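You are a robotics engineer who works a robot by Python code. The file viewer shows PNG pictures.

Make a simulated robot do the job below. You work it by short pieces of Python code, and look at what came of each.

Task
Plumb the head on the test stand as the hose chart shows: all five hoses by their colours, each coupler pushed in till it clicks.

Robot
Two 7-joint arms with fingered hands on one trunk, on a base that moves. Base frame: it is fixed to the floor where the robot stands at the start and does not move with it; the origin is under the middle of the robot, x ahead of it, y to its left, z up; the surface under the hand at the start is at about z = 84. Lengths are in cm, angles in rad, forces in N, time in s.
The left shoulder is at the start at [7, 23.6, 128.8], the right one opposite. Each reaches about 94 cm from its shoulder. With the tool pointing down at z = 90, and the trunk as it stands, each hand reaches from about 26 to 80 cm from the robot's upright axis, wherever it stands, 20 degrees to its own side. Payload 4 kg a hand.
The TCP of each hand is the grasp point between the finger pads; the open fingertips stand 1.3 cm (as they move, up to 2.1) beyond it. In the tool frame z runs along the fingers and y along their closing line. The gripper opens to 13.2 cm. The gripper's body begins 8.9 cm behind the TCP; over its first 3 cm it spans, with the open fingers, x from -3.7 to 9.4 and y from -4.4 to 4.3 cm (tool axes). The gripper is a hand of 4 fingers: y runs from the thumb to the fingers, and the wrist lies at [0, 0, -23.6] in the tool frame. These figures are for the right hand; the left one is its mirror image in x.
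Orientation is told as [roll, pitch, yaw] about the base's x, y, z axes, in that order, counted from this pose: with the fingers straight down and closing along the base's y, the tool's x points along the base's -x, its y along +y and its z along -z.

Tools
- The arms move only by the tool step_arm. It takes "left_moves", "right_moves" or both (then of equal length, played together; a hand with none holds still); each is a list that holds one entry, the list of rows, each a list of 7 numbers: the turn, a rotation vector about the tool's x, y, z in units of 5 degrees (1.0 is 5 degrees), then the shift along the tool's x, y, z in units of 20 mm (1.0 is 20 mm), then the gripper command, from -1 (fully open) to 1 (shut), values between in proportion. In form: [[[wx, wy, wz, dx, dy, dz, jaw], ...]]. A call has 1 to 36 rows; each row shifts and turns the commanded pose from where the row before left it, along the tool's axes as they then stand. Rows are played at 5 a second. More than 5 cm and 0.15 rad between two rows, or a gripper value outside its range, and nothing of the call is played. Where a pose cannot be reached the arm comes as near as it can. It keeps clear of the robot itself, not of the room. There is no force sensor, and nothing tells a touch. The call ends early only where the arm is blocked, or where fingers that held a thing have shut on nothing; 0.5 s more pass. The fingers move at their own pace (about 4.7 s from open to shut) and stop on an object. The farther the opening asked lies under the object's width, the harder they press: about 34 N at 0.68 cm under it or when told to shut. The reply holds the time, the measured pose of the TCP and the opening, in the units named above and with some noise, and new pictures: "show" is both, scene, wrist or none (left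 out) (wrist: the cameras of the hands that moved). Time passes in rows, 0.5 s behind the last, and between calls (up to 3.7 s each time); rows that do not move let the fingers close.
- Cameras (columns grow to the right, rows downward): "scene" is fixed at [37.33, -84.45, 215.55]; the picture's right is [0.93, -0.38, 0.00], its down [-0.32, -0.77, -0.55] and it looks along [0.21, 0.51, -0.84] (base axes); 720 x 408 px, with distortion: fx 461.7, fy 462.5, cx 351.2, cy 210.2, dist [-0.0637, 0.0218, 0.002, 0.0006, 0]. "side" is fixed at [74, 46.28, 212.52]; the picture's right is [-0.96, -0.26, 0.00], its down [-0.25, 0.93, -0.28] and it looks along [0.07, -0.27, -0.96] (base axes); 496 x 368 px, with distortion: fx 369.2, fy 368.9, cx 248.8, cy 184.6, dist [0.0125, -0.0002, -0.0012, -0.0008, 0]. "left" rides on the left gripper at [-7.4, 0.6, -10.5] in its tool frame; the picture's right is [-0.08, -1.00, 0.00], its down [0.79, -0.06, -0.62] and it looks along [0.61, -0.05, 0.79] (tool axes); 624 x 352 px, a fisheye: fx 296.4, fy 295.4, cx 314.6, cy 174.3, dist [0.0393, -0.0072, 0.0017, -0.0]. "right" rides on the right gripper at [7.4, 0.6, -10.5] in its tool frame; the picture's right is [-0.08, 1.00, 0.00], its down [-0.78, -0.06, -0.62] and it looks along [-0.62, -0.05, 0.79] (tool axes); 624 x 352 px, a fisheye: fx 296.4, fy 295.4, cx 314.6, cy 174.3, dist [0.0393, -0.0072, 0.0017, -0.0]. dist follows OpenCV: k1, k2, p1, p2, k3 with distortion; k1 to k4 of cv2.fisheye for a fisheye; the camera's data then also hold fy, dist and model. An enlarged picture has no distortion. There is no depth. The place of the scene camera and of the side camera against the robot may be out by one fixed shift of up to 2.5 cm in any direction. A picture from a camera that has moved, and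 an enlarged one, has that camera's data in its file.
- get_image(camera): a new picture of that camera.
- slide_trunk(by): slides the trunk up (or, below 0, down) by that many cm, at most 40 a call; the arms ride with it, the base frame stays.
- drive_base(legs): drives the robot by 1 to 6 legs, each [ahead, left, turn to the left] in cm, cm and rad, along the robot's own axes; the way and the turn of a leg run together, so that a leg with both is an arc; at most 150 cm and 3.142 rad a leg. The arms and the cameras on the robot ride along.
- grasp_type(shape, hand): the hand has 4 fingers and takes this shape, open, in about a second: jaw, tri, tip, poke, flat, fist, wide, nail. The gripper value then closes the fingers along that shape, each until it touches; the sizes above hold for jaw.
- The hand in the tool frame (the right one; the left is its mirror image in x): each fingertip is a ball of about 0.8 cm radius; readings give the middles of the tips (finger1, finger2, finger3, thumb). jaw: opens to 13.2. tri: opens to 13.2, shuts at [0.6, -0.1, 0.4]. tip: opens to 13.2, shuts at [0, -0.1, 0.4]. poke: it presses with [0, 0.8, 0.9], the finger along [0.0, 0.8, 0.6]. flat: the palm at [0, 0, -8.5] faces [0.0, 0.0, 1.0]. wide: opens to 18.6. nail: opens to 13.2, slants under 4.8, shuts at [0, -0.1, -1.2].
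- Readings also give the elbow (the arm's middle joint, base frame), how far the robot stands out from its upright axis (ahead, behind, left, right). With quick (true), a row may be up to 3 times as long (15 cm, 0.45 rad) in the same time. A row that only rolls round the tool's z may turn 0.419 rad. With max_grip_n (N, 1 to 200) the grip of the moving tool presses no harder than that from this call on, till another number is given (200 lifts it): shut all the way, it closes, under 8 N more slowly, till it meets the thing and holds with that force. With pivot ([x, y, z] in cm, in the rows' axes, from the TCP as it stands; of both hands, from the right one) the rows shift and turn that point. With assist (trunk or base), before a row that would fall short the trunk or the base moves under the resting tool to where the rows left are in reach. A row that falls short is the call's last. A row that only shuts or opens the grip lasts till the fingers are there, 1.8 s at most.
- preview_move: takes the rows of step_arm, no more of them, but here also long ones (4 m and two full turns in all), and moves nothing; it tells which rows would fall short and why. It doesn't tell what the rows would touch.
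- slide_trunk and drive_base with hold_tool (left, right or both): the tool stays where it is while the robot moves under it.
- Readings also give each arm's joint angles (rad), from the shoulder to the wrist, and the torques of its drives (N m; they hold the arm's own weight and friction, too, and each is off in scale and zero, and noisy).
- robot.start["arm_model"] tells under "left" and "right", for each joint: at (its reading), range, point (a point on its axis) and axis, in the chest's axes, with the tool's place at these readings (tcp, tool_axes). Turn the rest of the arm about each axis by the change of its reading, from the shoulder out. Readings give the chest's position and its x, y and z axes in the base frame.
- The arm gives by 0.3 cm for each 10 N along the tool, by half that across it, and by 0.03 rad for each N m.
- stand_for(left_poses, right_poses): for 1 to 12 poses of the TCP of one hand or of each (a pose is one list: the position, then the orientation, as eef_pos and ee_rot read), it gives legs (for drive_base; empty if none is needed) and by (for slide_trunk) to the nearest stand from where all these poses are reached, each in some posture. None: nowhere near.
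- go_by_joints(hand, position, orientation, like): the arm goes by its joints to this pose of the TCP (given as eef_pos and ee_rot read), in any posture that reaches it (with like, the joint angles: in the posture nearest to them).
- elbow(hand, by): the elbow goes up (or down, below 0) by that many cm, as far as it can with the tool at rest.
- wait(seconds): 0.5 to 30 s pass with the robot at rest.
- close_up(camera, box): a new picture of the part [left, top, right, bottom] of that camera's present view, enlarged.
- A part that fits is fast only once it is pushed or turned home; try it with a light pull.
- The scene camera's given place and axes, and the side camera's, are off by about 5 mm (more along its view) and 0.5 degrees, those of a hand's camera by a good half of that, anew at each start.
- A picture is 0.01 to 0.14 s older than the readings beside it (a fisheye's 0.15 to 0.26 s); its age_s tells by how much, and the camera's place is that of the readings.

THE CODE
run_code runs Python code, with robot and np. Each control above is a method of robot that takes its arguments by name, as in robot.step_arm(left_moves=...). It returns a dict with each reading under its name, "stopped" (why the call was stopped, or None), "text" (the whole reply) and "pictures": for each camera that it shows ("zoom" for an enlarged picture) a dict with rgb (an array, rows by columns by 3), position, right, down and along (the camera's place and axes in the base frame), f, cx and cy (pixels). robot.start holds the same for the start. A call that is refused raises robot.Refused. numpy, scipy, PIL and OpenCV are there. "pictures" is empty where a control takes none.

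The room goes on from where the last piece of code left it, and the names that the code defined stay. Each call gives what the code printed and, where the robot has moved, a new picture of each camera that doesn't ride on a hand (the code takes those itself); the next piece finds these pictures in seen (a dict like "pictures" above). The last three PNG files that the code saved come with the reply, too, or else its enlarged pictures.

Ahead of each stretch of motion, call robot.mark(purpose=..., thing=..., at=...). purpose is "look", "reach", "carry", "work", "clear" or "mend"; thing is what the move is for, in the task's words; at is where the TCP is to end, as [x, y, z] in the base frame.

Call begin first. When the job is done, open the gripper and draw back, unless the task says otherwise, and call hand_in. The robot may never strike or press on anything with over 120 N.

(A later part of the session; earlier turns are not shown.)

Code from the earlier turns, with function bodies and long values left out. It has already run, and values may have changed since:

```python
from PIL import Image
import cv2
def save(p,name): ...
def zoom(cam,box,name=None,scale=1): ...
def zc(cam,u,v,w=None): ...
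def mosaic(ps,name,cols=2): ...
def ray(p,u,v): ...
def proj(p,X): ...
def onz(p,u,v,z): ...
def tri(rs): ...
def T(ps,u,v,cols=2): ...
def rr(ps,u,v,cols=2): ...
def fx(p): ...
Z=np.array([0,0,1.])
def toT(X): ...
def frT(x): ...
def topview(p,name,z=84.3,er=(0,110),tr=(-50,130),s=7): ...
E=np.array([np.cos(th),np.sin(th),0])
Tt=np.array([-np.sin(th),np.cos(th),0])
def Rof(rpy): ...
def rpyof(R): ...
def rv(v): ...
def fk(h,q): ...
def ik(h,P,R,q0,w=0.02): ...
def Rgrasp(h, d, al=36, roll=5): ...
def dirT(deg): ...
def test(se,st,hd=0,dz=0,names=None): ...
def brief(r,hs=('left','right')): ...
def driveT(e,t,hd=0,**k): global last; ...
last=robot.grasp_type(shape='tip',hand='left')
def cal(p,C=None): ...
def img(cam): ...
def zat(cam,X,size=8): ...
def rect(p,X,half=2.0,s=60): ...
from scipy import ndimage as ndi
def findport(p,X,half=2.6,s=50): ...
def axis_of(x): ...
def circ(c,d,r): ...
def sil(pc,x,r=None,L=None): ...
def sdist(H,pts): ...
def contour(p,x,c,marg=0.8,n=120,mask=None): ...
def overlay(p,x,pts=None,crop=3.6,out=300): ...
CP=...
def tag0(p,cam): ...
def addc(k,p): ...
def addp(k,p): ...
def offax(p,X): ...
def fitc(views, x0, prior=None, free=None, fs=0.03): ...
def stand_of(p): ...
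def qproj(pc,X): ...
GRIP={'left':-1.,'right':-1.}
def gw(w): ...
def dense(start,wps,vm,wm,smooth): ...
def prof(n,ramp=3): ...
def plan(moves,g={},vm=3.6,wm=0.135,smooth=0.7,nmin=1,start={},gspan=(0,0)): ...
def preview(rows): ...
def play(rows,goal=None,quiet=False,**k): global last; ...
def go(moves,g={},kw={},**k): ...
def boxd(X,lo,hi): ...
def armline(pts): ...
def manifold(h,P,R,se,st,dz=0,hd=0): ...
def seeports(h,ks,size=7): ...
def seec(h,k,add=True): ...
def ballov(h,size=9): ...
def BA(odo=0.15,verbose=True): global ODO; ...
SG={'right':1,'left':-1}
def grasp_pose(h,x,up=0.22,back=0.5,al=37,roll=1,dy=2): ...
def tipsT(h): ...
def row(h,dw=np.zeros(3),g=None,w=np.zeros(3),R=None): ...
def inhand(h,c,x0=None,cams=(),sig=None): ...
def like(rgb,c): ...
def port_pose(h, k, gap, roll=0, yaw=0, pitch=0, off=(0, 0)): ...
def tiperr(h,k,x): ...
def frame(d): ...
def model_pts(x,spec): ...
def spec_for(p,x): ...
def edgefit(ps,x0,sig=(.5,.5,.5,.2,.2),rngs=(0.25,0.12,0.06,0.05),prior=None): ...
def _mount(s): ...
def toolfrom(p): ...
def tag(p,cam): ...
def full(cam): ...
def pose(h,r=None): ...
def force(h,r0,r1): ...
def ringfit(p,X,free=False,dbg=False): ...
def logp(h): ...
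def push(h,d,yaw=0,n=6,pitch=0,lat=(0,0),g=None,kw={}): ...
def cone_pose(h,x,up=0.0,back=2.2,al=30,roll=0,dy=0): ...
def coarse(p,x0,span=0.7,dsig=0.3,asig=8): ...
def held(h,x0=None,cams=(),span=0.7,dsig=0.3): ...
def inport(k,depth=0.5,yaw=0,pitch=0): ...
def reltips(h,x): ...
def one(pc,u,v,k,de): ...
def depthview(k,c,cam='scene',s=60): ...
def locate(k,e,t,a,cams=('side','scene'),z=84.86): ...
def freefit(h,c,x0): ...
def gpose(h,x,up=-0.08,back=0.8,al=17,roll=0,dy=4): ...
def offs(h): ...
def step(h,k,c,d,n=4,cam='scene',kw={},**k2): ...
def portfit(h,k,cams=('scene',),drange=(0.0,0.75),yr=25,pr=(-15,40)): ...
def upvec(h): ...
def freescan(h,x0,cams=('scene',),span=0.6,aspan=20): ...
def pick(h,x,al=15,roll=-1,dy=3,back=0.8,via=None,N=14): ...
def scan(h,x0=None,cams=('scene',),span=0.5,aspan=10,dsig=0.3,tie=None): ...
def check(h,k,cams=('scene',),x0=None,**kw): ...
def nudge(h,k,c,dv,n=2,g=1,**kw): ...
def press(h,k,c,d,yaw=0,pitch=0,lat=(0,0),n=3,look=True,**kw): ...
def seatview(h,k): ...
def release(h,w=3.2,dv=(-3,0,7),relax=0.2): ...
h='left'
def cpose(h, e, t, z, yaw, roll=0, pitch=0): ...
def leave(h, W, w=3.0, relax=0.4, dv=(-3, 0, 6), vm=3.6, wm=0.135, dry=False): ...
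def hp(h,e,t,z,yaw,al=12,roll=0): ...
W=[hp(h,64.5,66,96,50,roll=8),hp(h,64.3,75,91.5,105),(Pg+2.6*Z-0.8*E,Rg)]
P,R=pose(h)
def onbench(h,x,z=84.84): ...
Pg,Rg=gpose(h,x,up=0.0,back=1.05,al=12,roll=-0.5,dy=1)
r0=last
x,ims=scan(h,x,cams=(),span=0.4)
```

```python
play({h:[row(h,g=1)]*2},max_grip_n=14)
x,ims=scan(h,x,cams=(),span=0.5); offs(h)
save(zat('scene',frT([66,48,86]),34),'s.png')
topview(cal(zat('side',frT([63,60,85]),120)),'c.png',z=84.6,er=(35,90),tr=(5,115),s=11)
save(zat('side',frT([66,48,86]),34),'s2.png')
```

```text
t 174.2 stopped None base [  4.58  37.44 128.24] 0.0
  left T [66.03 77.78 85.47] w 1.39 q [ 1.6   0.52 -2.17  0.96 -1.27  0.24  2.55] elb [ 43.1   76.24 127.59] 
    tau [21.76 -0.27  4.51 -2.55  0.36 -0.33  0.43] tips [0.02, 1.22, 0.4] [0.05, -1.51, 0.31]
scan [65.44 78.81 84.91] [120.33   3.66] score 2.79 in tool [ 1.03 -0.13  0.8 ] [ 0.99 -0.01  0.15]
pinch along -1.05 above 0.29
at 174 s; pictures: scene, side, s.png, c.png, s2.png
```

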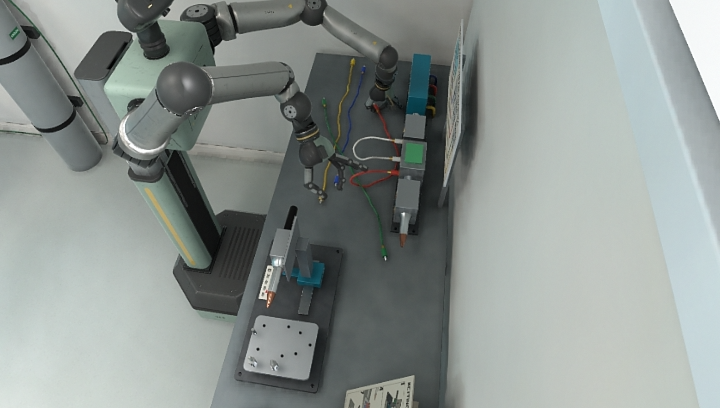

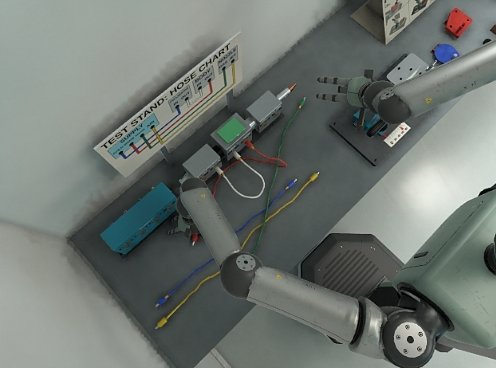

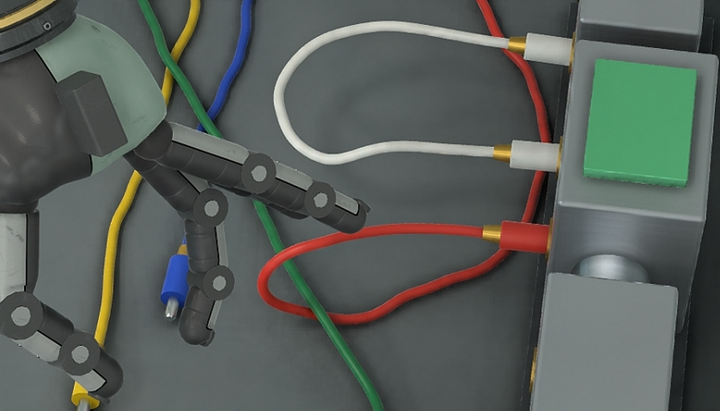

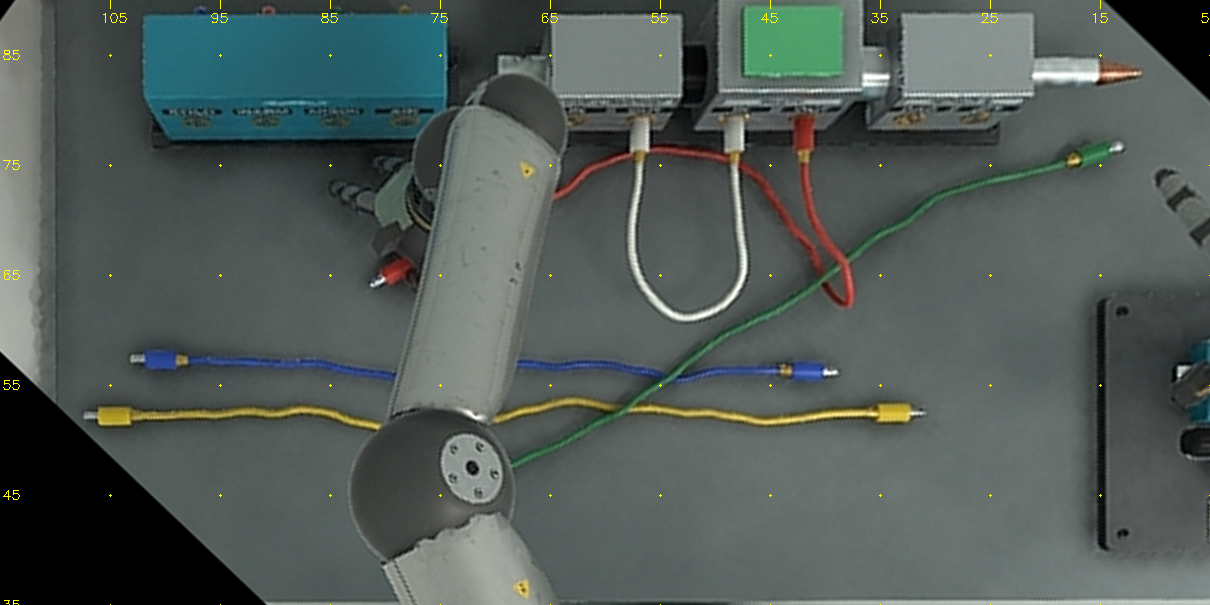

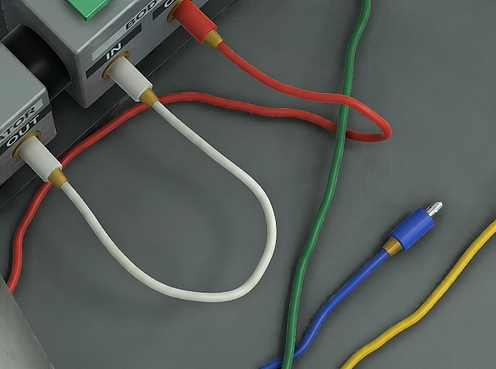

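```python
k='WARM'; c='r'; RL=3
P,R=pose(h)
W=[(P+2.5*Z-0.3*E,R),cpose(h,65.3,83,90.5,85,2),cpose(h,67.5,88.3,91,38,RL),port_pose(h,k,3.2,RL,yaw=-5,off=(-0.1,0.3)),port_pose(h,k,1.2,RL,yaw=1,off=(0,0.1))]
rows=plan({h:W},{h:1},vm=2.6,wm=0.13); r_=preview(rows)
if 'every row' in r_['text']:
    robot.mark(purpose='carry',thing='red hose coupler to WARM',at=[float(v) for v in W[-1][0]])
    play(rows,{h:W[-1]})
    x,OFF,e,ims=check(h,k,cams=('scene','side'),span=0.6,aspan=20)
    mosaic(ims,'m.png',3); save(img('left'),'l.png')
```

```text
20 rows: every row is in reach
left fingertips at the last pose, as now bent (base frame): [[101.6, 34.1, 91.4], [107.6, 39.2, 90.9], [105.5, 31.7, 92.0], [109.0, 41.4, 90.9]]
time: 178.4
left_eef_pos: [107.86, 40.29, 91.14]
left_ee_rot: [0.052, 0.149, 2.614]
left_width: 0.01
left_shape: tip
left_fingertips: [[-2.34, 10.09, -1.15], [0.01, 0.64, 0.51], [2.28, 10.24, -1.12], [-0.01, -0.95, 0.32]]
left_joint angles: [1.655, 0.721, -2.189, 0.717, -1.049, 0.494, 0.145]
left_joint torques: [23.41, -1.26, 4.92, -4.35, 0.35, 0.01, 0.44]
left_elbow: [76.15, 50.16, 128.79]
right_eef_pos: [59.77, -17.23, 114.68]
right_ee_rot: [0.0, -0.628, -1.325]
right_width: 3.09
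right_shape: tip
right_fingertips: [[2.37, 10.15, -1.19], [-0.05, 2.43, 0.6], [-2.3, 10.29, -1.23], [0.02, -2.55, 0.26]]
right_joint angles: [2.494, 0.264, -2.309, 2.051, -1.279, 0.157, 2.29]
right_joint torques: [16.63, 1.85, 4.05, -5.79, -0.73, -0.43, 0.26]
right_elbow: [33.07, -11.19, 154.15]
left joints allow a turn about the tool's z of: [3.316, -3.316]
trunk travel left (down, up): [-76.2, 17.8]
robot x, y, heading: [23.21, 29.73, -0.541]
stands out: [70.3, 28.8, 58.1, 37.5]
chest position: [23.98, 29.72, 128.14]
chest axes: [[0.8593, -0.5115, -0.0045], [0.5115, 0.8593, -0.0011], [0.0044, -0.0013, 1.0]]
stopped in row 20 (left hand): the held thing left the tool; the commanded pose is now the measured one
t 178.4 stopped stopped in row 20 (left hand): the held thing left the tool; the commanded pose is now the measured one base [  4.58  37.44 128.14] 0.0
  left T [71.7  90.09 91.14] w 0.01 q [ 1.66  0.72 -2.19  0.72 -1.05  0.49  0.14] elb [ 39.44  82.22 128.79] 
    tau [23.41 -1.26  4.92 -4.35  0.35  0.01  0.44] tips [0.01, 0.64, 0.51] [-0.01, -0.95, 0.32]
  err left [-0.52  0.08 -0.25] [0.11 0.01 1.71]
scan [72.95 90.09 90.86] [21.7  -8.38] score 0.64 in tool [1.26 0.18 0.4 ] [ 0.89 -0.37  0.26]
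ring off [ 0.   -0.07] TIP-PORT [-1.77  0.81 -0.03] idle front -2.52
pinch along -0.99 above -0.36
m.png tile 420 420
at 178 s; pictures: scene, side, m.png, l.png
```

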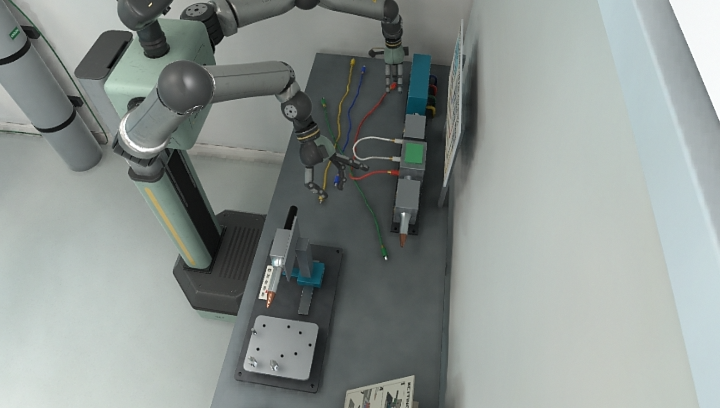

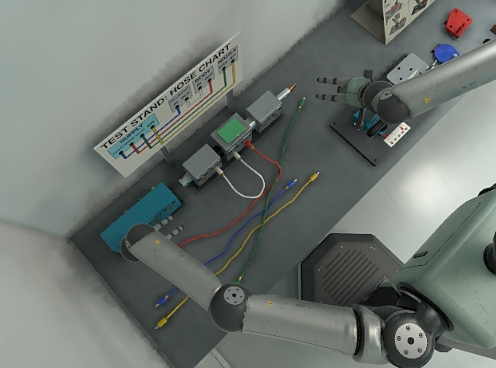

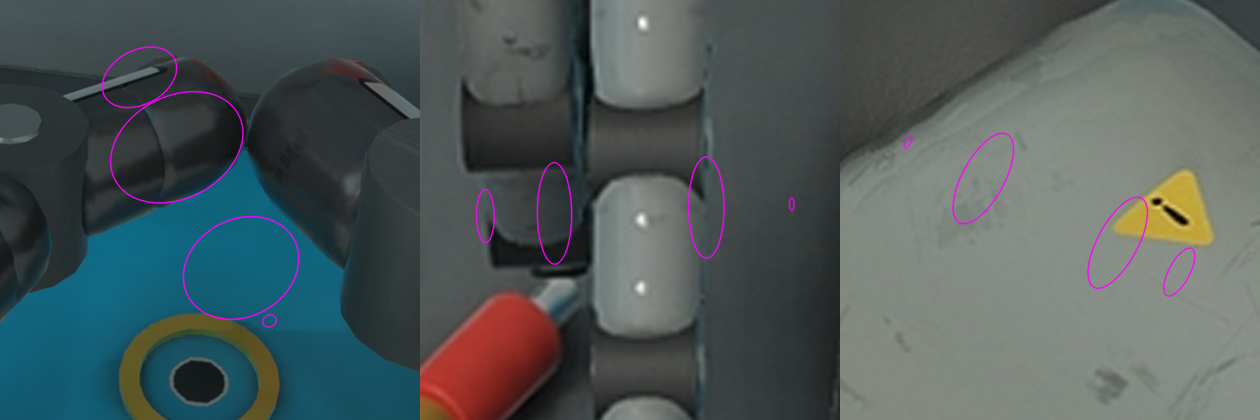

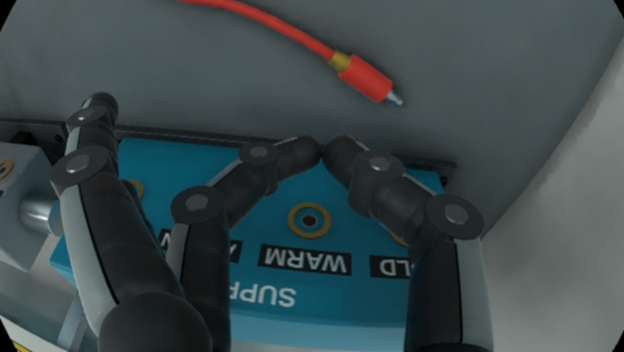

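```python
save(zat('scene',frT([66,68,86]),60),'s.png')
topview(cal(zat('side',frT([63,60,85]),120)),'c.png',z=84.6,er=(35,90),tr=(5,115),s=11)
save(zat('side',frT([66,48,86]),34),'s2.png')
```

```text
at 178 s; pictures: s.png, c.png, s2.png
```

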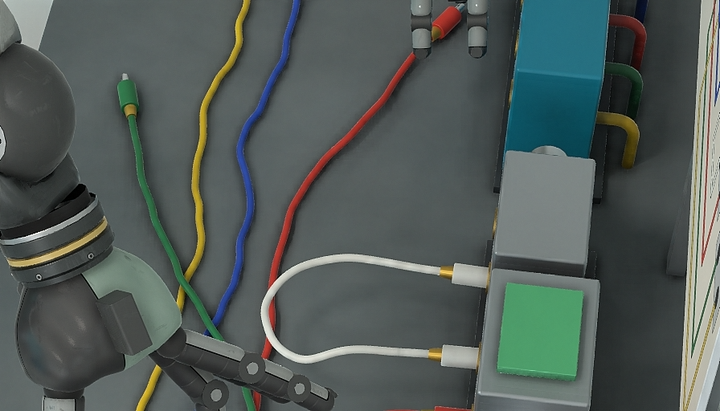

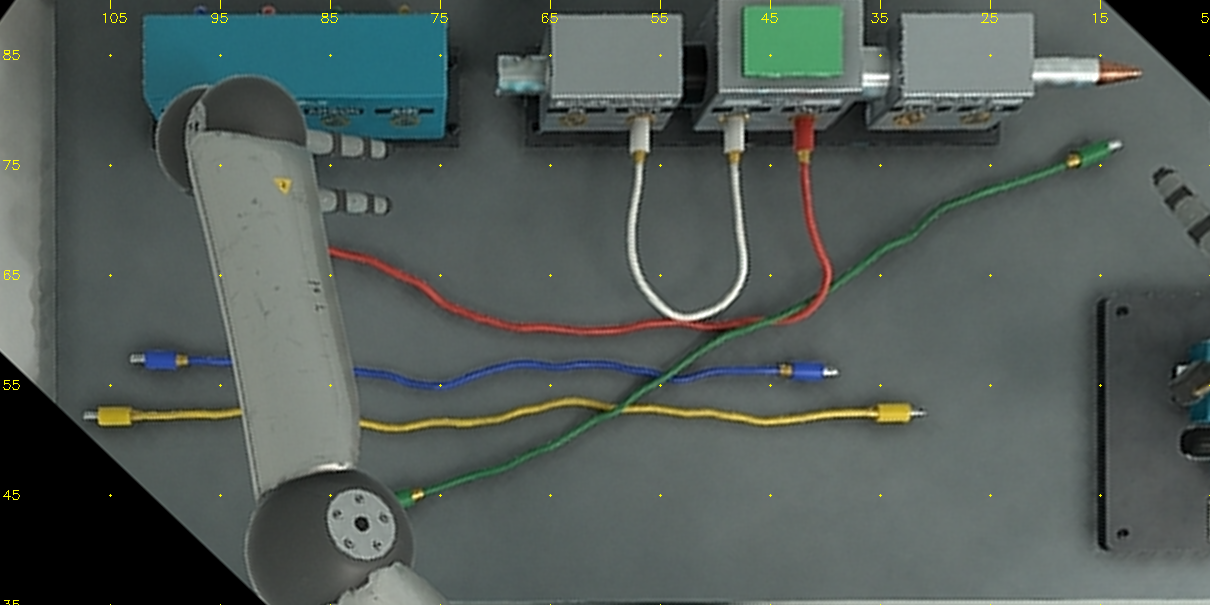

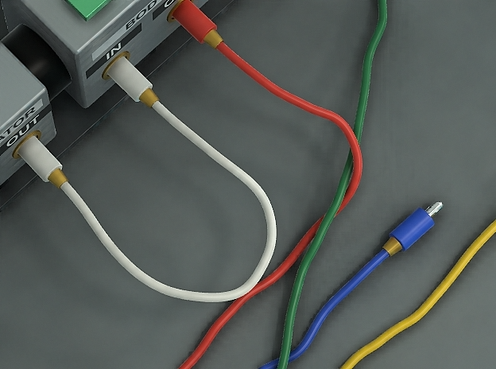

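```python
pc=cal(full(h))
p=img('left'); 
ims=[]
# rough place from the scene picture
def ray_hit(cam,X0,c,size=14,z=84.86):
    p=zat(cam,X0,size); pc=cal(p); L_=like(p['rgb'],c)>0.5; dtm=ndi.distance_transform_edt(L_); m=dtm>0.8*dtm.max(); v,u=np.argwhere(m).mean(0)
    d=pc['along']+pc['right']*(u-pc['cx'])/pc['f']+pc['down']*(v-pc['cy'])/pc['f']; return toT(pc['position']+d*(z-pc['position'][2])/d[2])
q=ray_hit('scene',frT([70,90,85]),'r'); print(q)
ims+=locate('rL',q[0],q[1],55,cams=('scene','left'))
x,im=scan(h,CP['rL'],cams=('scene',)); ims+=im
ims.append(depthview('BOUT','r'))
mosaic(ims,'m.png',3)
```

```text
[70.8  93.02 84.86]
rL [70.76 92.59 84.94] [61.33 -0.16] 63.8
scan [70.8  92.57 84.92] [61.3   0.45] score 2.79 in tool [-1.7  -2.61  5.83] [ 0.49 -0.87  0.02]
scene sleeve front -0.15 rear -2.82
m.png tile 420 420
at 178 s; pictures: m.png
```

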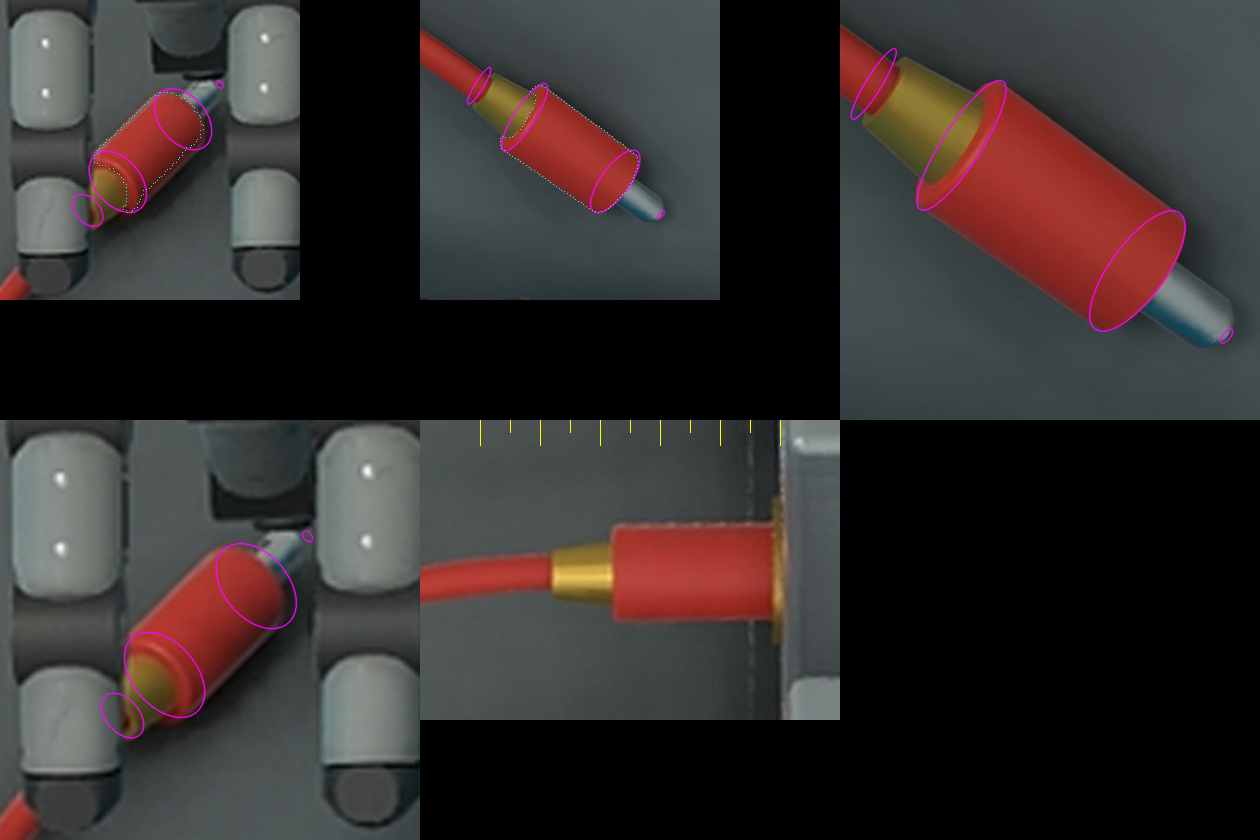

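```python
C=toT(CP['rL'][:3])
robot.mark(purpose='mend',thing='red hose coupler dropped on the bench',at=[float(v) for v in frT([71.9,93.7,85])])
last=robot.grasp_type(shape='nail',hand='left'); GRIP[h]=-1
print(last['time'],last['left_fingertips'],last['left_width'])
go({h:[hp(h,71.7,93.7,88.2,6,al=6)]},{h:gw(3.6)},nmin=6)
print(last['left_fingertips'],last['left_width'])
save(img('left'),'l.png')
```

```text
179.3 [[-2.29, 10.22, -1.2], [0.04, 6.94, 0.69], [2.31, 10.25, -1.25], [0.03, -6.88, 0.61]] 13.15
t 181.8 stopped None base [  4.58  37.44 128.42] 0.0
  left T [71.75 93.49 88.3 ] w 3.81 q [ 1.51  0.55 -2.38  0.36 -0.99  0.73  0.2 ] elb [ 42.49  77.52 124.3 ] 
    tau [22.95 -0.41  1.09 -6.09  0.34  0.05  0.43] tips [0.0, 2.58, -1.11] [-0.06, -3.13, -1.2]
  err left [-0.04 -0.11  0.08] [-0.12 -0.08 -0.34]
[[-2.27, 10.18, -1.11], [0.0, 2.58, -1.11], [2.34, 10.2, -1.27], [-0.06, -3.13, -1.2]] 3.81
at 182 s; pictures: scene, side, l.png
```

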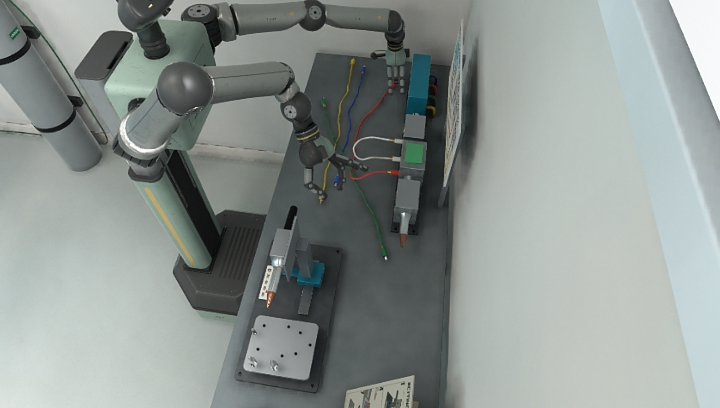

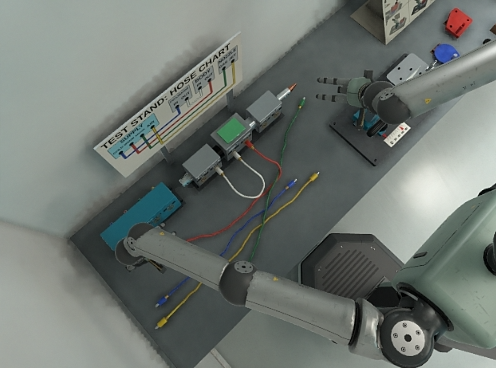

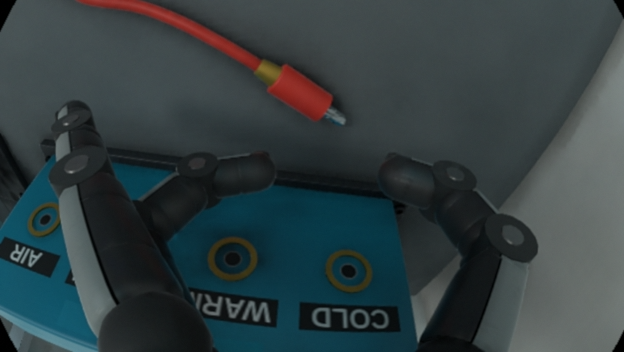

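```python
P,R=pose(h); T4=P+np.array(last[h+'_fingertips'])@R.T
save(zat(h,T4[1]-0.8*Tt,7),'a.png'); save(zat(h,T4[3]+0.8*Tt,7),'b.png'); print(tipsT(h))
save(zat('scene',T4[1],20),'c.png')
```

```text
[[70.3  83.22 89.16]
 [71.8  91.01 89.39]
 [74.85 83.66 89.81]
 [71.17 96.68 89.46]]
at 182 s; pictures: a.png, b.png, c.png
```

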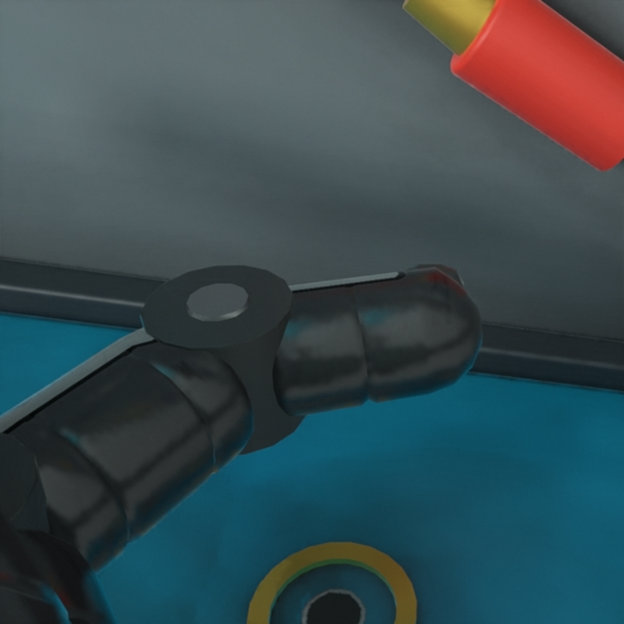

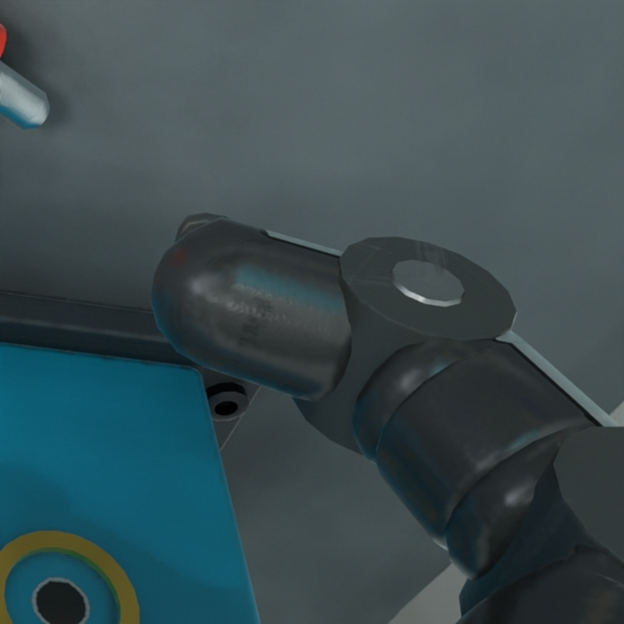

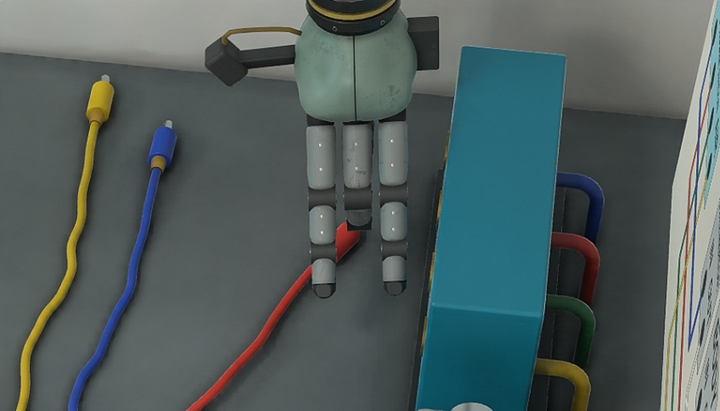

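```python
def fp(h,e,t,z,yaw,al=8,roll=1.2,i=1):
    R=Rgrasp(h,dirT(yaw),al,roll); return frT([e,t,z])-R@np.array(last[h+'_fingertips'][i]),R
W=[fp(h,72.25,91.1,86.6,6),fp(h,72.25,91.1,85.25,6),fp(h,71.0,91.7,85.2,14),fp(h,69.2,92.3,85.2,30),fp(h,66.8,92.7,85.2,60)]
for p_,r_ in W: print(toT(p_+np.array(last[h+'_fingertips'])@r_.T).round(1).tolist())
rows=plan({h:W},vm=1.3,wm=0.12,smooth=0.4); r_=preview(rows)
```

```text
[[70.8, 83.3, 86.4], [72.2, 91.1, 86.6], [75.3, 83.8, 87.2], [71.6, 96.8, 86.6]]
[[70.8, 83.3, 85.1], [72.2, 91.1, 85.2], [75.3, 83.8, 85.9], [71.6, 96.8, 85.2]]
[[70.7, 83.8, 85.0], [71.0, 91.7, 85.2], [75.1, 84.9, 85.8], [69.5, 97.2, 85.2]]
[[71.1, 84.6, 85.0], [69.2, 92.3, 85.2], [75.0, 86.9, 85.8], [66.3, 97.2, 85.2]]
[[72.3, 87.0, 85.0], [66.8, 92.7, 85.2], [74.5, 90.9, 85.8], [61.8, 95.5, 85.2]]
14 rows: every row is in reach
left fingertips at the last pose, as now bent (base frame): [[106.8, 37.2, 85.0], [105.0, 44.9, 85.2], [110.7, 39.4, 85.7], [102.2, 50.0, 85.1]]
at 182 s; pictures: scene, side
```

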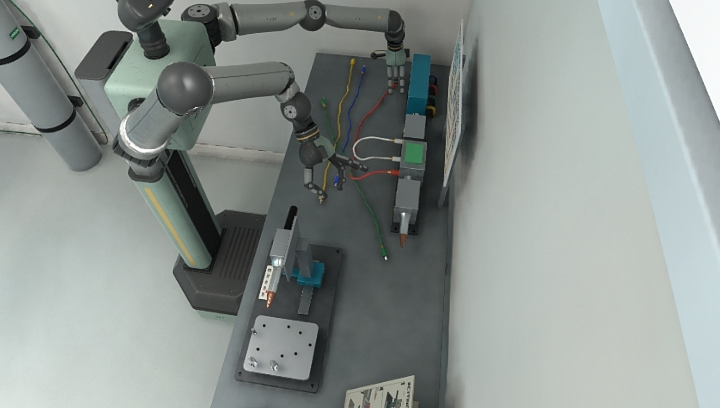

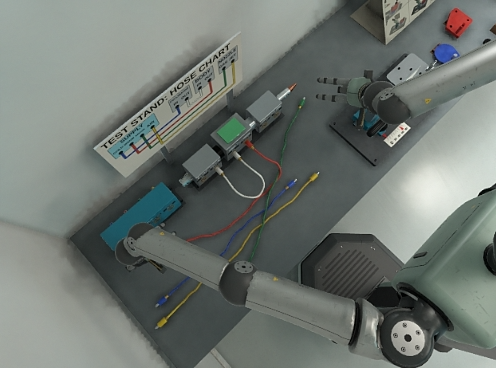

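```python
W=[fp(h,72.25,91.1,86.6,6),fp(h,72.25,91.1,85.25,6),fp(h,71.0,91.8,85.2,14),fp(h,69.2,92.5,85.2,30),fp(h,66.8,93.1,85.2,62)]
r0=last
go({h:W},vm=1.2,wm=0.12,smooth=0.4); print(force(h,r0,last)); print(tipsT(h))
save(img('left'),'l.png')
```

```text
t 185.7 stopped None base [  4.58  37.44 128.42] 0.0
  left T [64.61 94.28 84.02] w 3.63 q [ 1.35  0.91 -1.64  0.88 -1.21 -0.07  1.06] elb [ 34.84  87.03 123.06] 
    tau [19.89  2.62  5.9  -0.92  0.2  -0.1   0.39] tips [0.0, 2.58, -1.11] [-0.02, -2.77, -1.3]
  err left [ 0.02 -0.23 -0.05] [0.11 0.16 0.31]
[-1.15 -1.31 -0.17]
[[72.49 87.3  85.08]
 [66.83 92.88 85.14]
 [74.72 91.28 85.7 ]
 [62.07 95.32 85.23]]
at 186 s; pictures: scene, side, l.png
```

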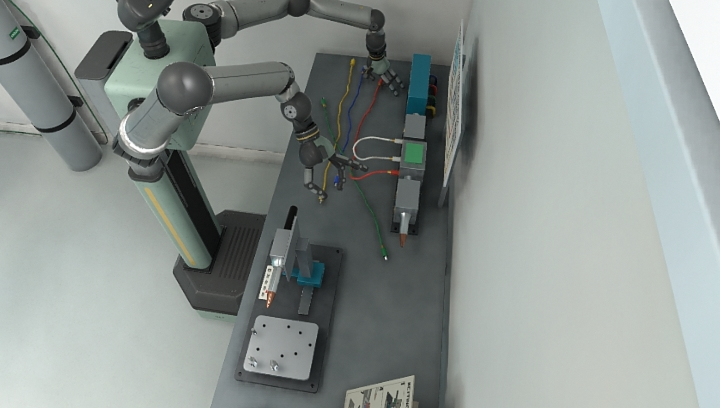

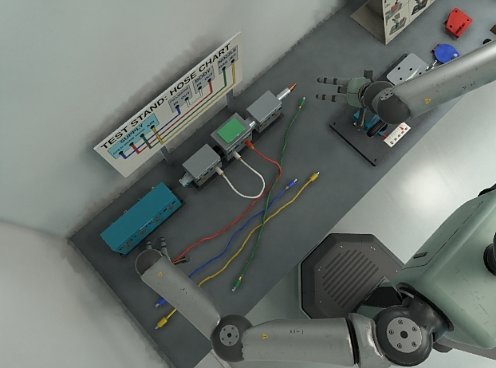

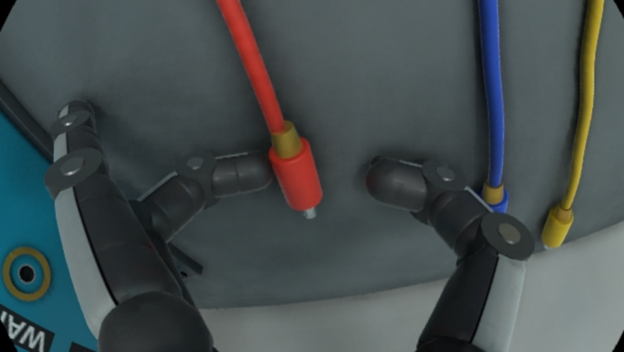

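```python
ims=locate('rL',65.4,94.2,82,cams=('left',))
x,im=scan(h,CP['rL'],cams=('scene',)); ims+=im; offs(h); reltips(h,x)
mosaic(ims,'m.png',3)
```

```text
rL [65.48 94.01 84.85] [78.1   0.34] 21.6
scan [65.49 94.01 84.85] [78.4   1.56] score 3.29 in tool [ 0.34  0.86 -0.81] [ 0.96 -0.28  0.1 ]
pinch along -0.11 above 0.36
tips rel (along,left,up) finger [-0.83 -1.54  0.31] thumb [0.61 3.61 0.36]
m.png tile 420 420
at 186 s; pictures: m.png
```

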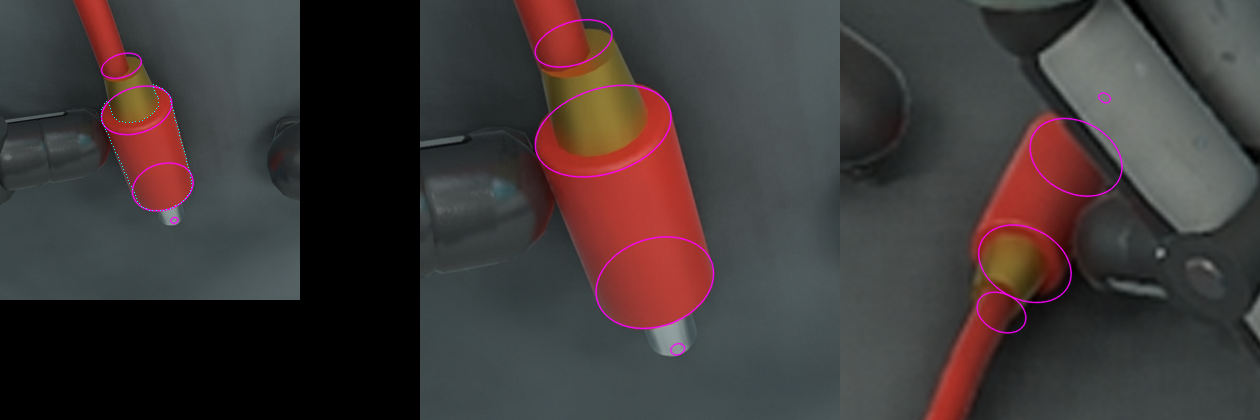

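```python
PZ={'left':-1.2,'right':0.4}
def gpose(h,x,up=-0.1,back=0.9,al=9,roll=1.0,dy=3):
    d=dirT(np.degrees(x[3])); R=Rgrasp(h,dirT(np.degrees(x[3])+dy*SG[h]),al,roll); return x[:3]-back*d+up*Z-R@np.array([0,-0.1,PZ[h]]),R
Pg,Rg=gpose(h,x,up=-0.12,back=0.9,al=8,roll=1.0,dy=4)
r0=last
go({h:[(Pg-0.35*E+0.4*Z,Rg),(Pg-0.35*E,Rg)]},vm=1.0,wm=0.12,smooth=0.3); print(force(h,r0,last)); print(tipsT(h))
x,ims=scan(h,x,cams=(),span=0.4); offs(h); reltips(h,x); mosaic(ims,'m.png',2)
```

```text
t 187.2 stopped None base [  4.58  37.44 128.26] 0.0
  left T [65.24 93.43 83.83] w 3.7 q [ 1.33  0.85 -1.6   0.79 -1.24 -0.09  1.24] elb [ 35.93  85.05 122.19] 
    tau [18.97  2.12  4.77 -0.75  0.38 -0.02  0.34] tips [0.0, 2.58, -1.11] [-0.02, -2.77, -1.3]
  err left [0.14 0.09 0.17] [-0.19 -0.16 -0.2 ]
[ 0.72  0.14 -2.88]
[[74.37 88.21 84.84]
 [67.68 92.5  84.87]
 [75.72 92.57 85.46]
 [62.52 93.91 84.94]]
scan [65.48 93.93 84.8 ] [77.86  1.62] score 3.25 in tool [ 0.76  0.07 -0.99] [ 0.99 -0.06  0.11]
pinch along -0.78 above 0.13
tips rel (along,left,up) finger [-0.93 -2.46  0.09] thumb [-0.63  2.89  0.16]
m.png tile 420 420
at 187 s; pictures: scene, side, m.png
```

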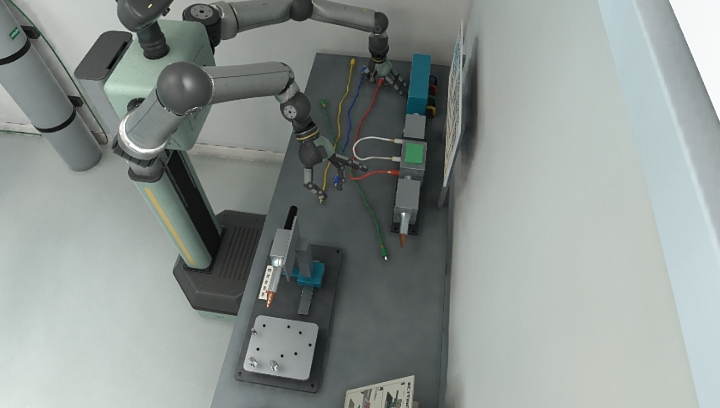

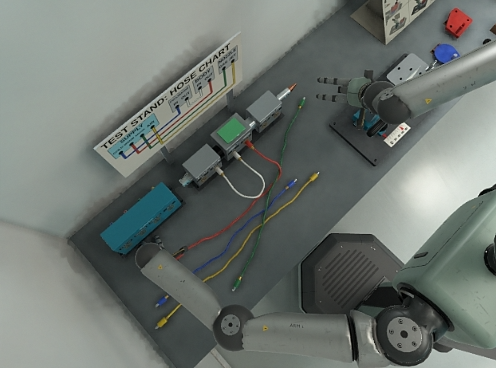

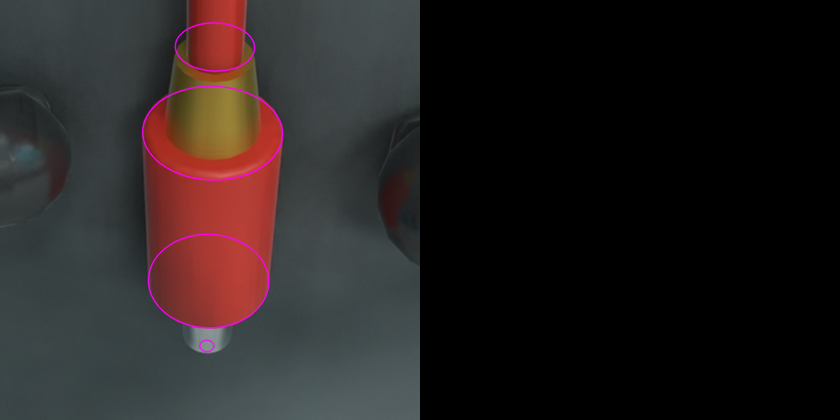

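```python
play({h:[row(h,g=1)]},max_grip_n=16); print(force(h,r0,last)); print(tipsT(h)); print(last[h+'_fingertips'])
x,ims=scan(h,x,cams=(),span=0.5); offs(h); reltips(h,x); mosaic(ims,'m.png',2); save(img(h),'l.png')
```

```text
t 189.1 stopped None base [  4.59  37.44 128.14] 0.0
  left T [65.4  93.41 83.73] w 1.02 q [ 1.33  0.85 -1.6   0.81 -1.24 -0.09  1.25] elb [ 36.02  85.5  122.38] 
    tau [17.58  3.43  4.93 -0.29 -0.15 -0.27  0.37] tips [0.01, 1.01, -1.12] [-0.03, -1.83, -1.28]
[-1.    0.66 -3.33]
[[74.15 88.51 84.62]
 [66.19 93.1  84.75]
 [74.89 93.11 84.66]
 [63.44 93.82 84.82]]
[[-2.28, 9.91, -1.05], [0.01, 1.01, -1.12], [2.31, 9.37, -0.47], [-0.03, -1.83, -1.28]]
scan [65.06 94.14 84.79] [77.86  1.36] score 3.09 in tool [ 0.7  -0.36 -1.11] [ 0.99 -0.06  0.11]
pinch along -0.71 above 0.01
tips rel (along,left,up) finger [-0.77 -1.32 -0.02] thumb [-0.65  1.52  0.05]
m.png tile 420 420
at 189 s; pictures: scene, side, m.png, l.png
```

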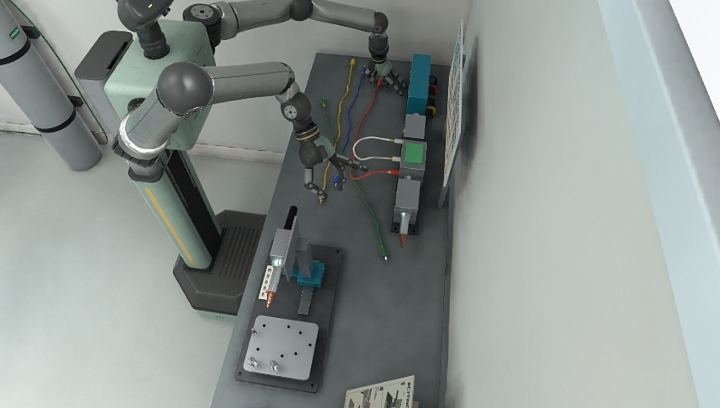

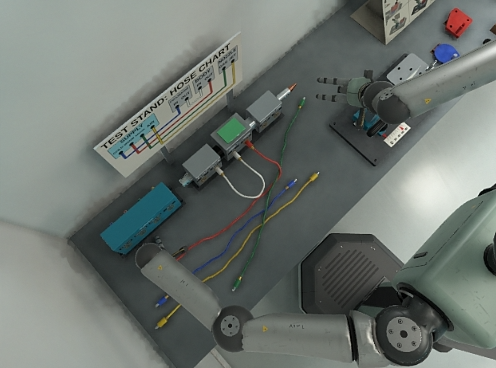

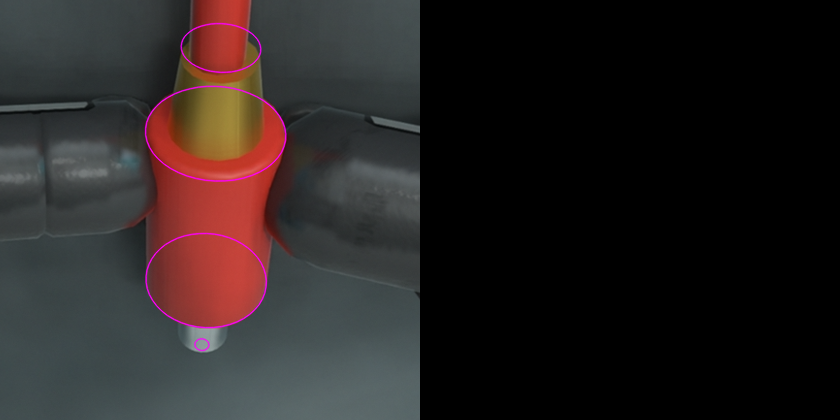

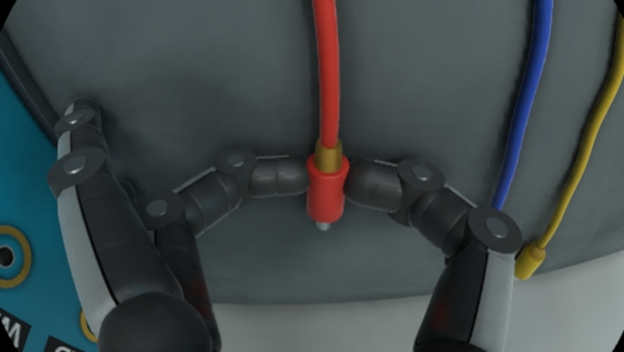

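```python
def faceview(cam,t0,t1,e0=77.2,z0=83,z1=103,s=14):
    p=zat(cam,frT([e0,(t0+t1)/2,92]),(t1-t0)*1.15); pc=cal(p)
    tt,zz=np.meshgrid(np.arange(t1,t0,-1/s),np.arange(z1,z0,-1/s)); Q=e0*E+tt[...,None]*Tt+zz[...,None]*Z
    q=proj(pc,Q.reshape(-1,3)).reshape(*tt.shape,2).astype(np.float32); im=cv2.remap(p['rgb'],q[...,0],q[...,1],cv2.INTER_CUBIC)
    for z in range(84,103,2):
        y=int((z1-z)*s); cv2.line(im,(0,y),(25,y),(255,255,0)); cv2.putText(im,str(z),(28,y+4),0,0.4,(255,255,0))
        for xx in range(100,im.shape[1],100): cv2.line(im,(xx,y),(xx+5,y),(255,255,0))
    return im
Image.fromarray(faceview('side',20,106)).save('f.png')
```

```text
at 189 s; pictures: f.png
```

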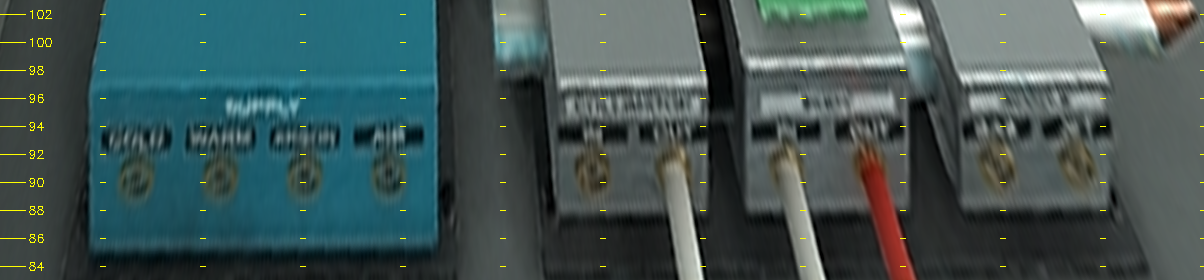

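```python
k='WARM'; c='r'; RL=0
P,R=pose(h)
W=[(P+2.2*Z-0.1*E,R),cpose(h,66.3,92.5,90.2,48,1),cpose(h,68.8,90.7,91,18,RL),port_pose(h,k,3.0,RL,yaw=-2,off=(0,0.2)),port_pose(h,k,1.1,RL,yaw=1,off=(0,0.1))]
rows=plan({h:W},{h:1},vm=2.4,wm=0.12); r_=preview(rows)
if 'every row' in r_['text']:
    robot.mark(purpose='carry',thing='red hose coupler to WARM',at=[float(v) for v in W[-1][0]])
    play(rows,{h:W[-1]},max_grip_n=22); print(last[h+'_fingertips'])
    x,OFF,e,ims=check(h,k,cams=('scene',),span=0.6,aspan=20)
    mosaic(ims,'m.png',3); save(img('left'),'l.png')
```

```text
15 rows: every row is in reach
left fingertips at the last pose, as now bent (base frame): [[100.8, 32.8, 90.1], [107.9, 38.8, 90.5], [104.9, 30.6, 90.0], [109.5, 41.1, 90.7]]
t 192.8 stopped None base [  4.58  37.44 128.28] 0.0
  left T [72.86 89.83 89.35] w 0.8 q [ 1.51  0.49 -2.23  0.3  -1.13  0.63 -0.07] elb [ 43.37  75.55 124.27] 
    tau [24.42  0.62  1.58 -4.75  0.23 -0.13  0.38] tips [0.01, 1.01, -1.12] [-0.06, -1.7, -1.28]
  err left [ 0.13 -0.07 -0.05] [0.43 0.41 0.23]
[[-2.32, 7.79, 0.45], [0.01, 1.01, -1.12], [2.3, 7.67, 0.3], [-0.06, -1.7, -1.28]]
scan [73.53 90.18 90.55] [-0.22  0.26] score 3.12 in tool [ 0.68 -0.35 -1.04] [ 0.99 -0.07  0.1 ]
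ring off [-0.03 -0.01] TIP-PORT [-0.98 -0.03 -0.01] idle front -1.64
pinch along -0.72 above 0.09
m.png tile 420 420
at 194 s; pictures: scene, side, m.png, l.png
```

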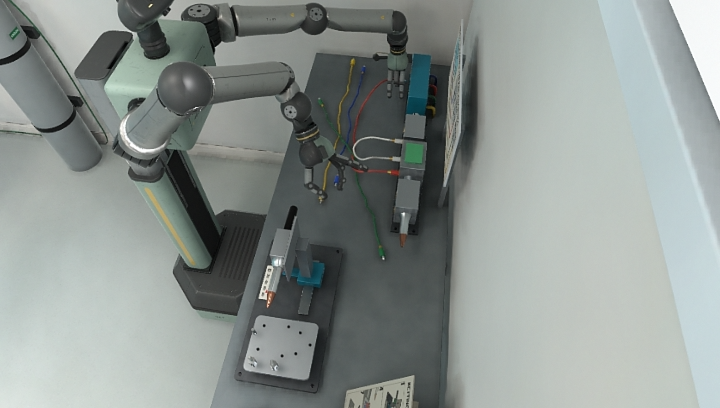

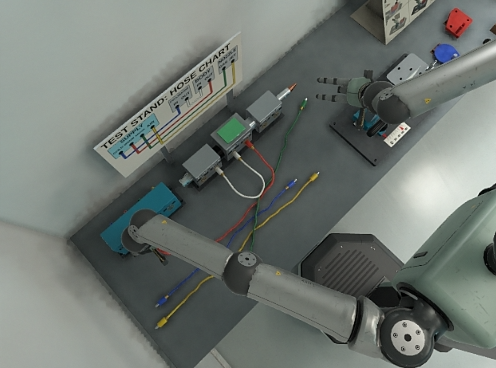

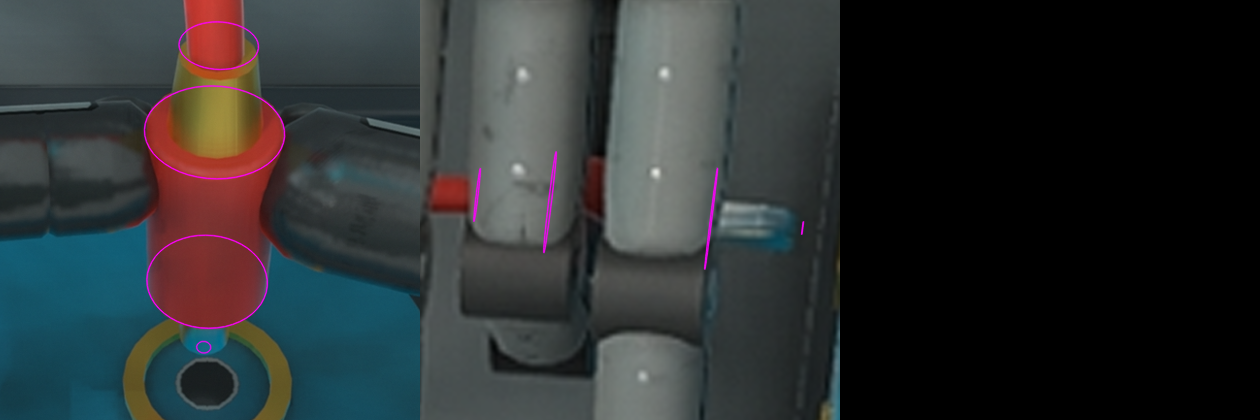

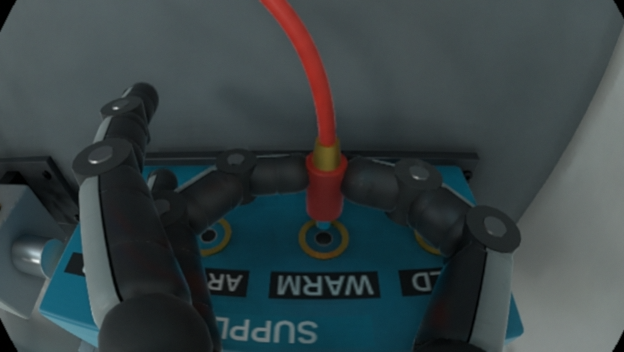

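```python
P,R=pose(h)
r_=preview(plan({h:[(P+3.4*E,rv(-Z*np.radians(6))@R)]},{h:1},vm=0.6))
print([ (j['at'],j['range']) for j in robot.start['arm_model']['left']['joints']] if 'joints' in robot.start['arm_model']['left'] else robot.start['arm_model']['left'])
print(last['left_joint angles'], toT(np.array(last['left_eef_pos'])), toT(P))
```

```text
9 rows: left hand would fall short: row 5, 6, 7 (row 5: joint 3 at its end (1 is at the shoulder); short by 0.3 cm and 0.0 rad; another posture of the arm reaches the last pose; with assist the robot looks for a place from which the rows are in reach)
left fingertips at the last pose, as now bent (base frame): [[104.6, 33.4, 88.7], [110.7, 37.1, 90.5], [108.1, 30.5, 89.3], [112.5, 39.1, 90.7]]
{'at': [2.47575, 0.65415, -1.97728, 2.00119, -1.46084, 0.70354, -1.90293], 'range': [[-1.15192, 2.96706], [-0.40143, 2.56563], [-2.56563, 2.56563], [0.03491, 2.51327], [-1.46608, 1.46608], [-2.00713, 2.00713], [-3.00197, 3.00197]], 'point': [[6.56, 16.18, 0.06], [6.56, 23.51, 0.06], [11.65, 29.84, 6.58], [25.57, 42.35, 22.42], [38.81, 17.46, 22.17], [43.64, 19.12, 16.22], [43.67, 19.12, 10.72]], 'axis': [[0.0, -1.0, -0.0004], [-0.7885, -0.0002, 0.615], [-0.488, -0.6083, -0.6259], [0.5763, 0.314, -0.7545], [-0.717, -0.2487, -0.6512], [-0.3265, 0.9452, -0.0014], [-0.0058, -0.0005, 1.0]], 'slides': [False, False, False, False, False, False, False], 'tcp': [43.78, 19.13, -7.42], 'tool_axes': [[-1.0, -0.0005, -0.0058], [-0.0005, 1.0, 0.0005], [0.0058, 0.0005, -1.0]]}
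[1.506, 0.492, -2.227, 0.298, -1.134, 0.634, -0.073] [72.86 89.83 89.35] [72.94 89.88 89.45]
at 194 s; pictures: scene, side
```

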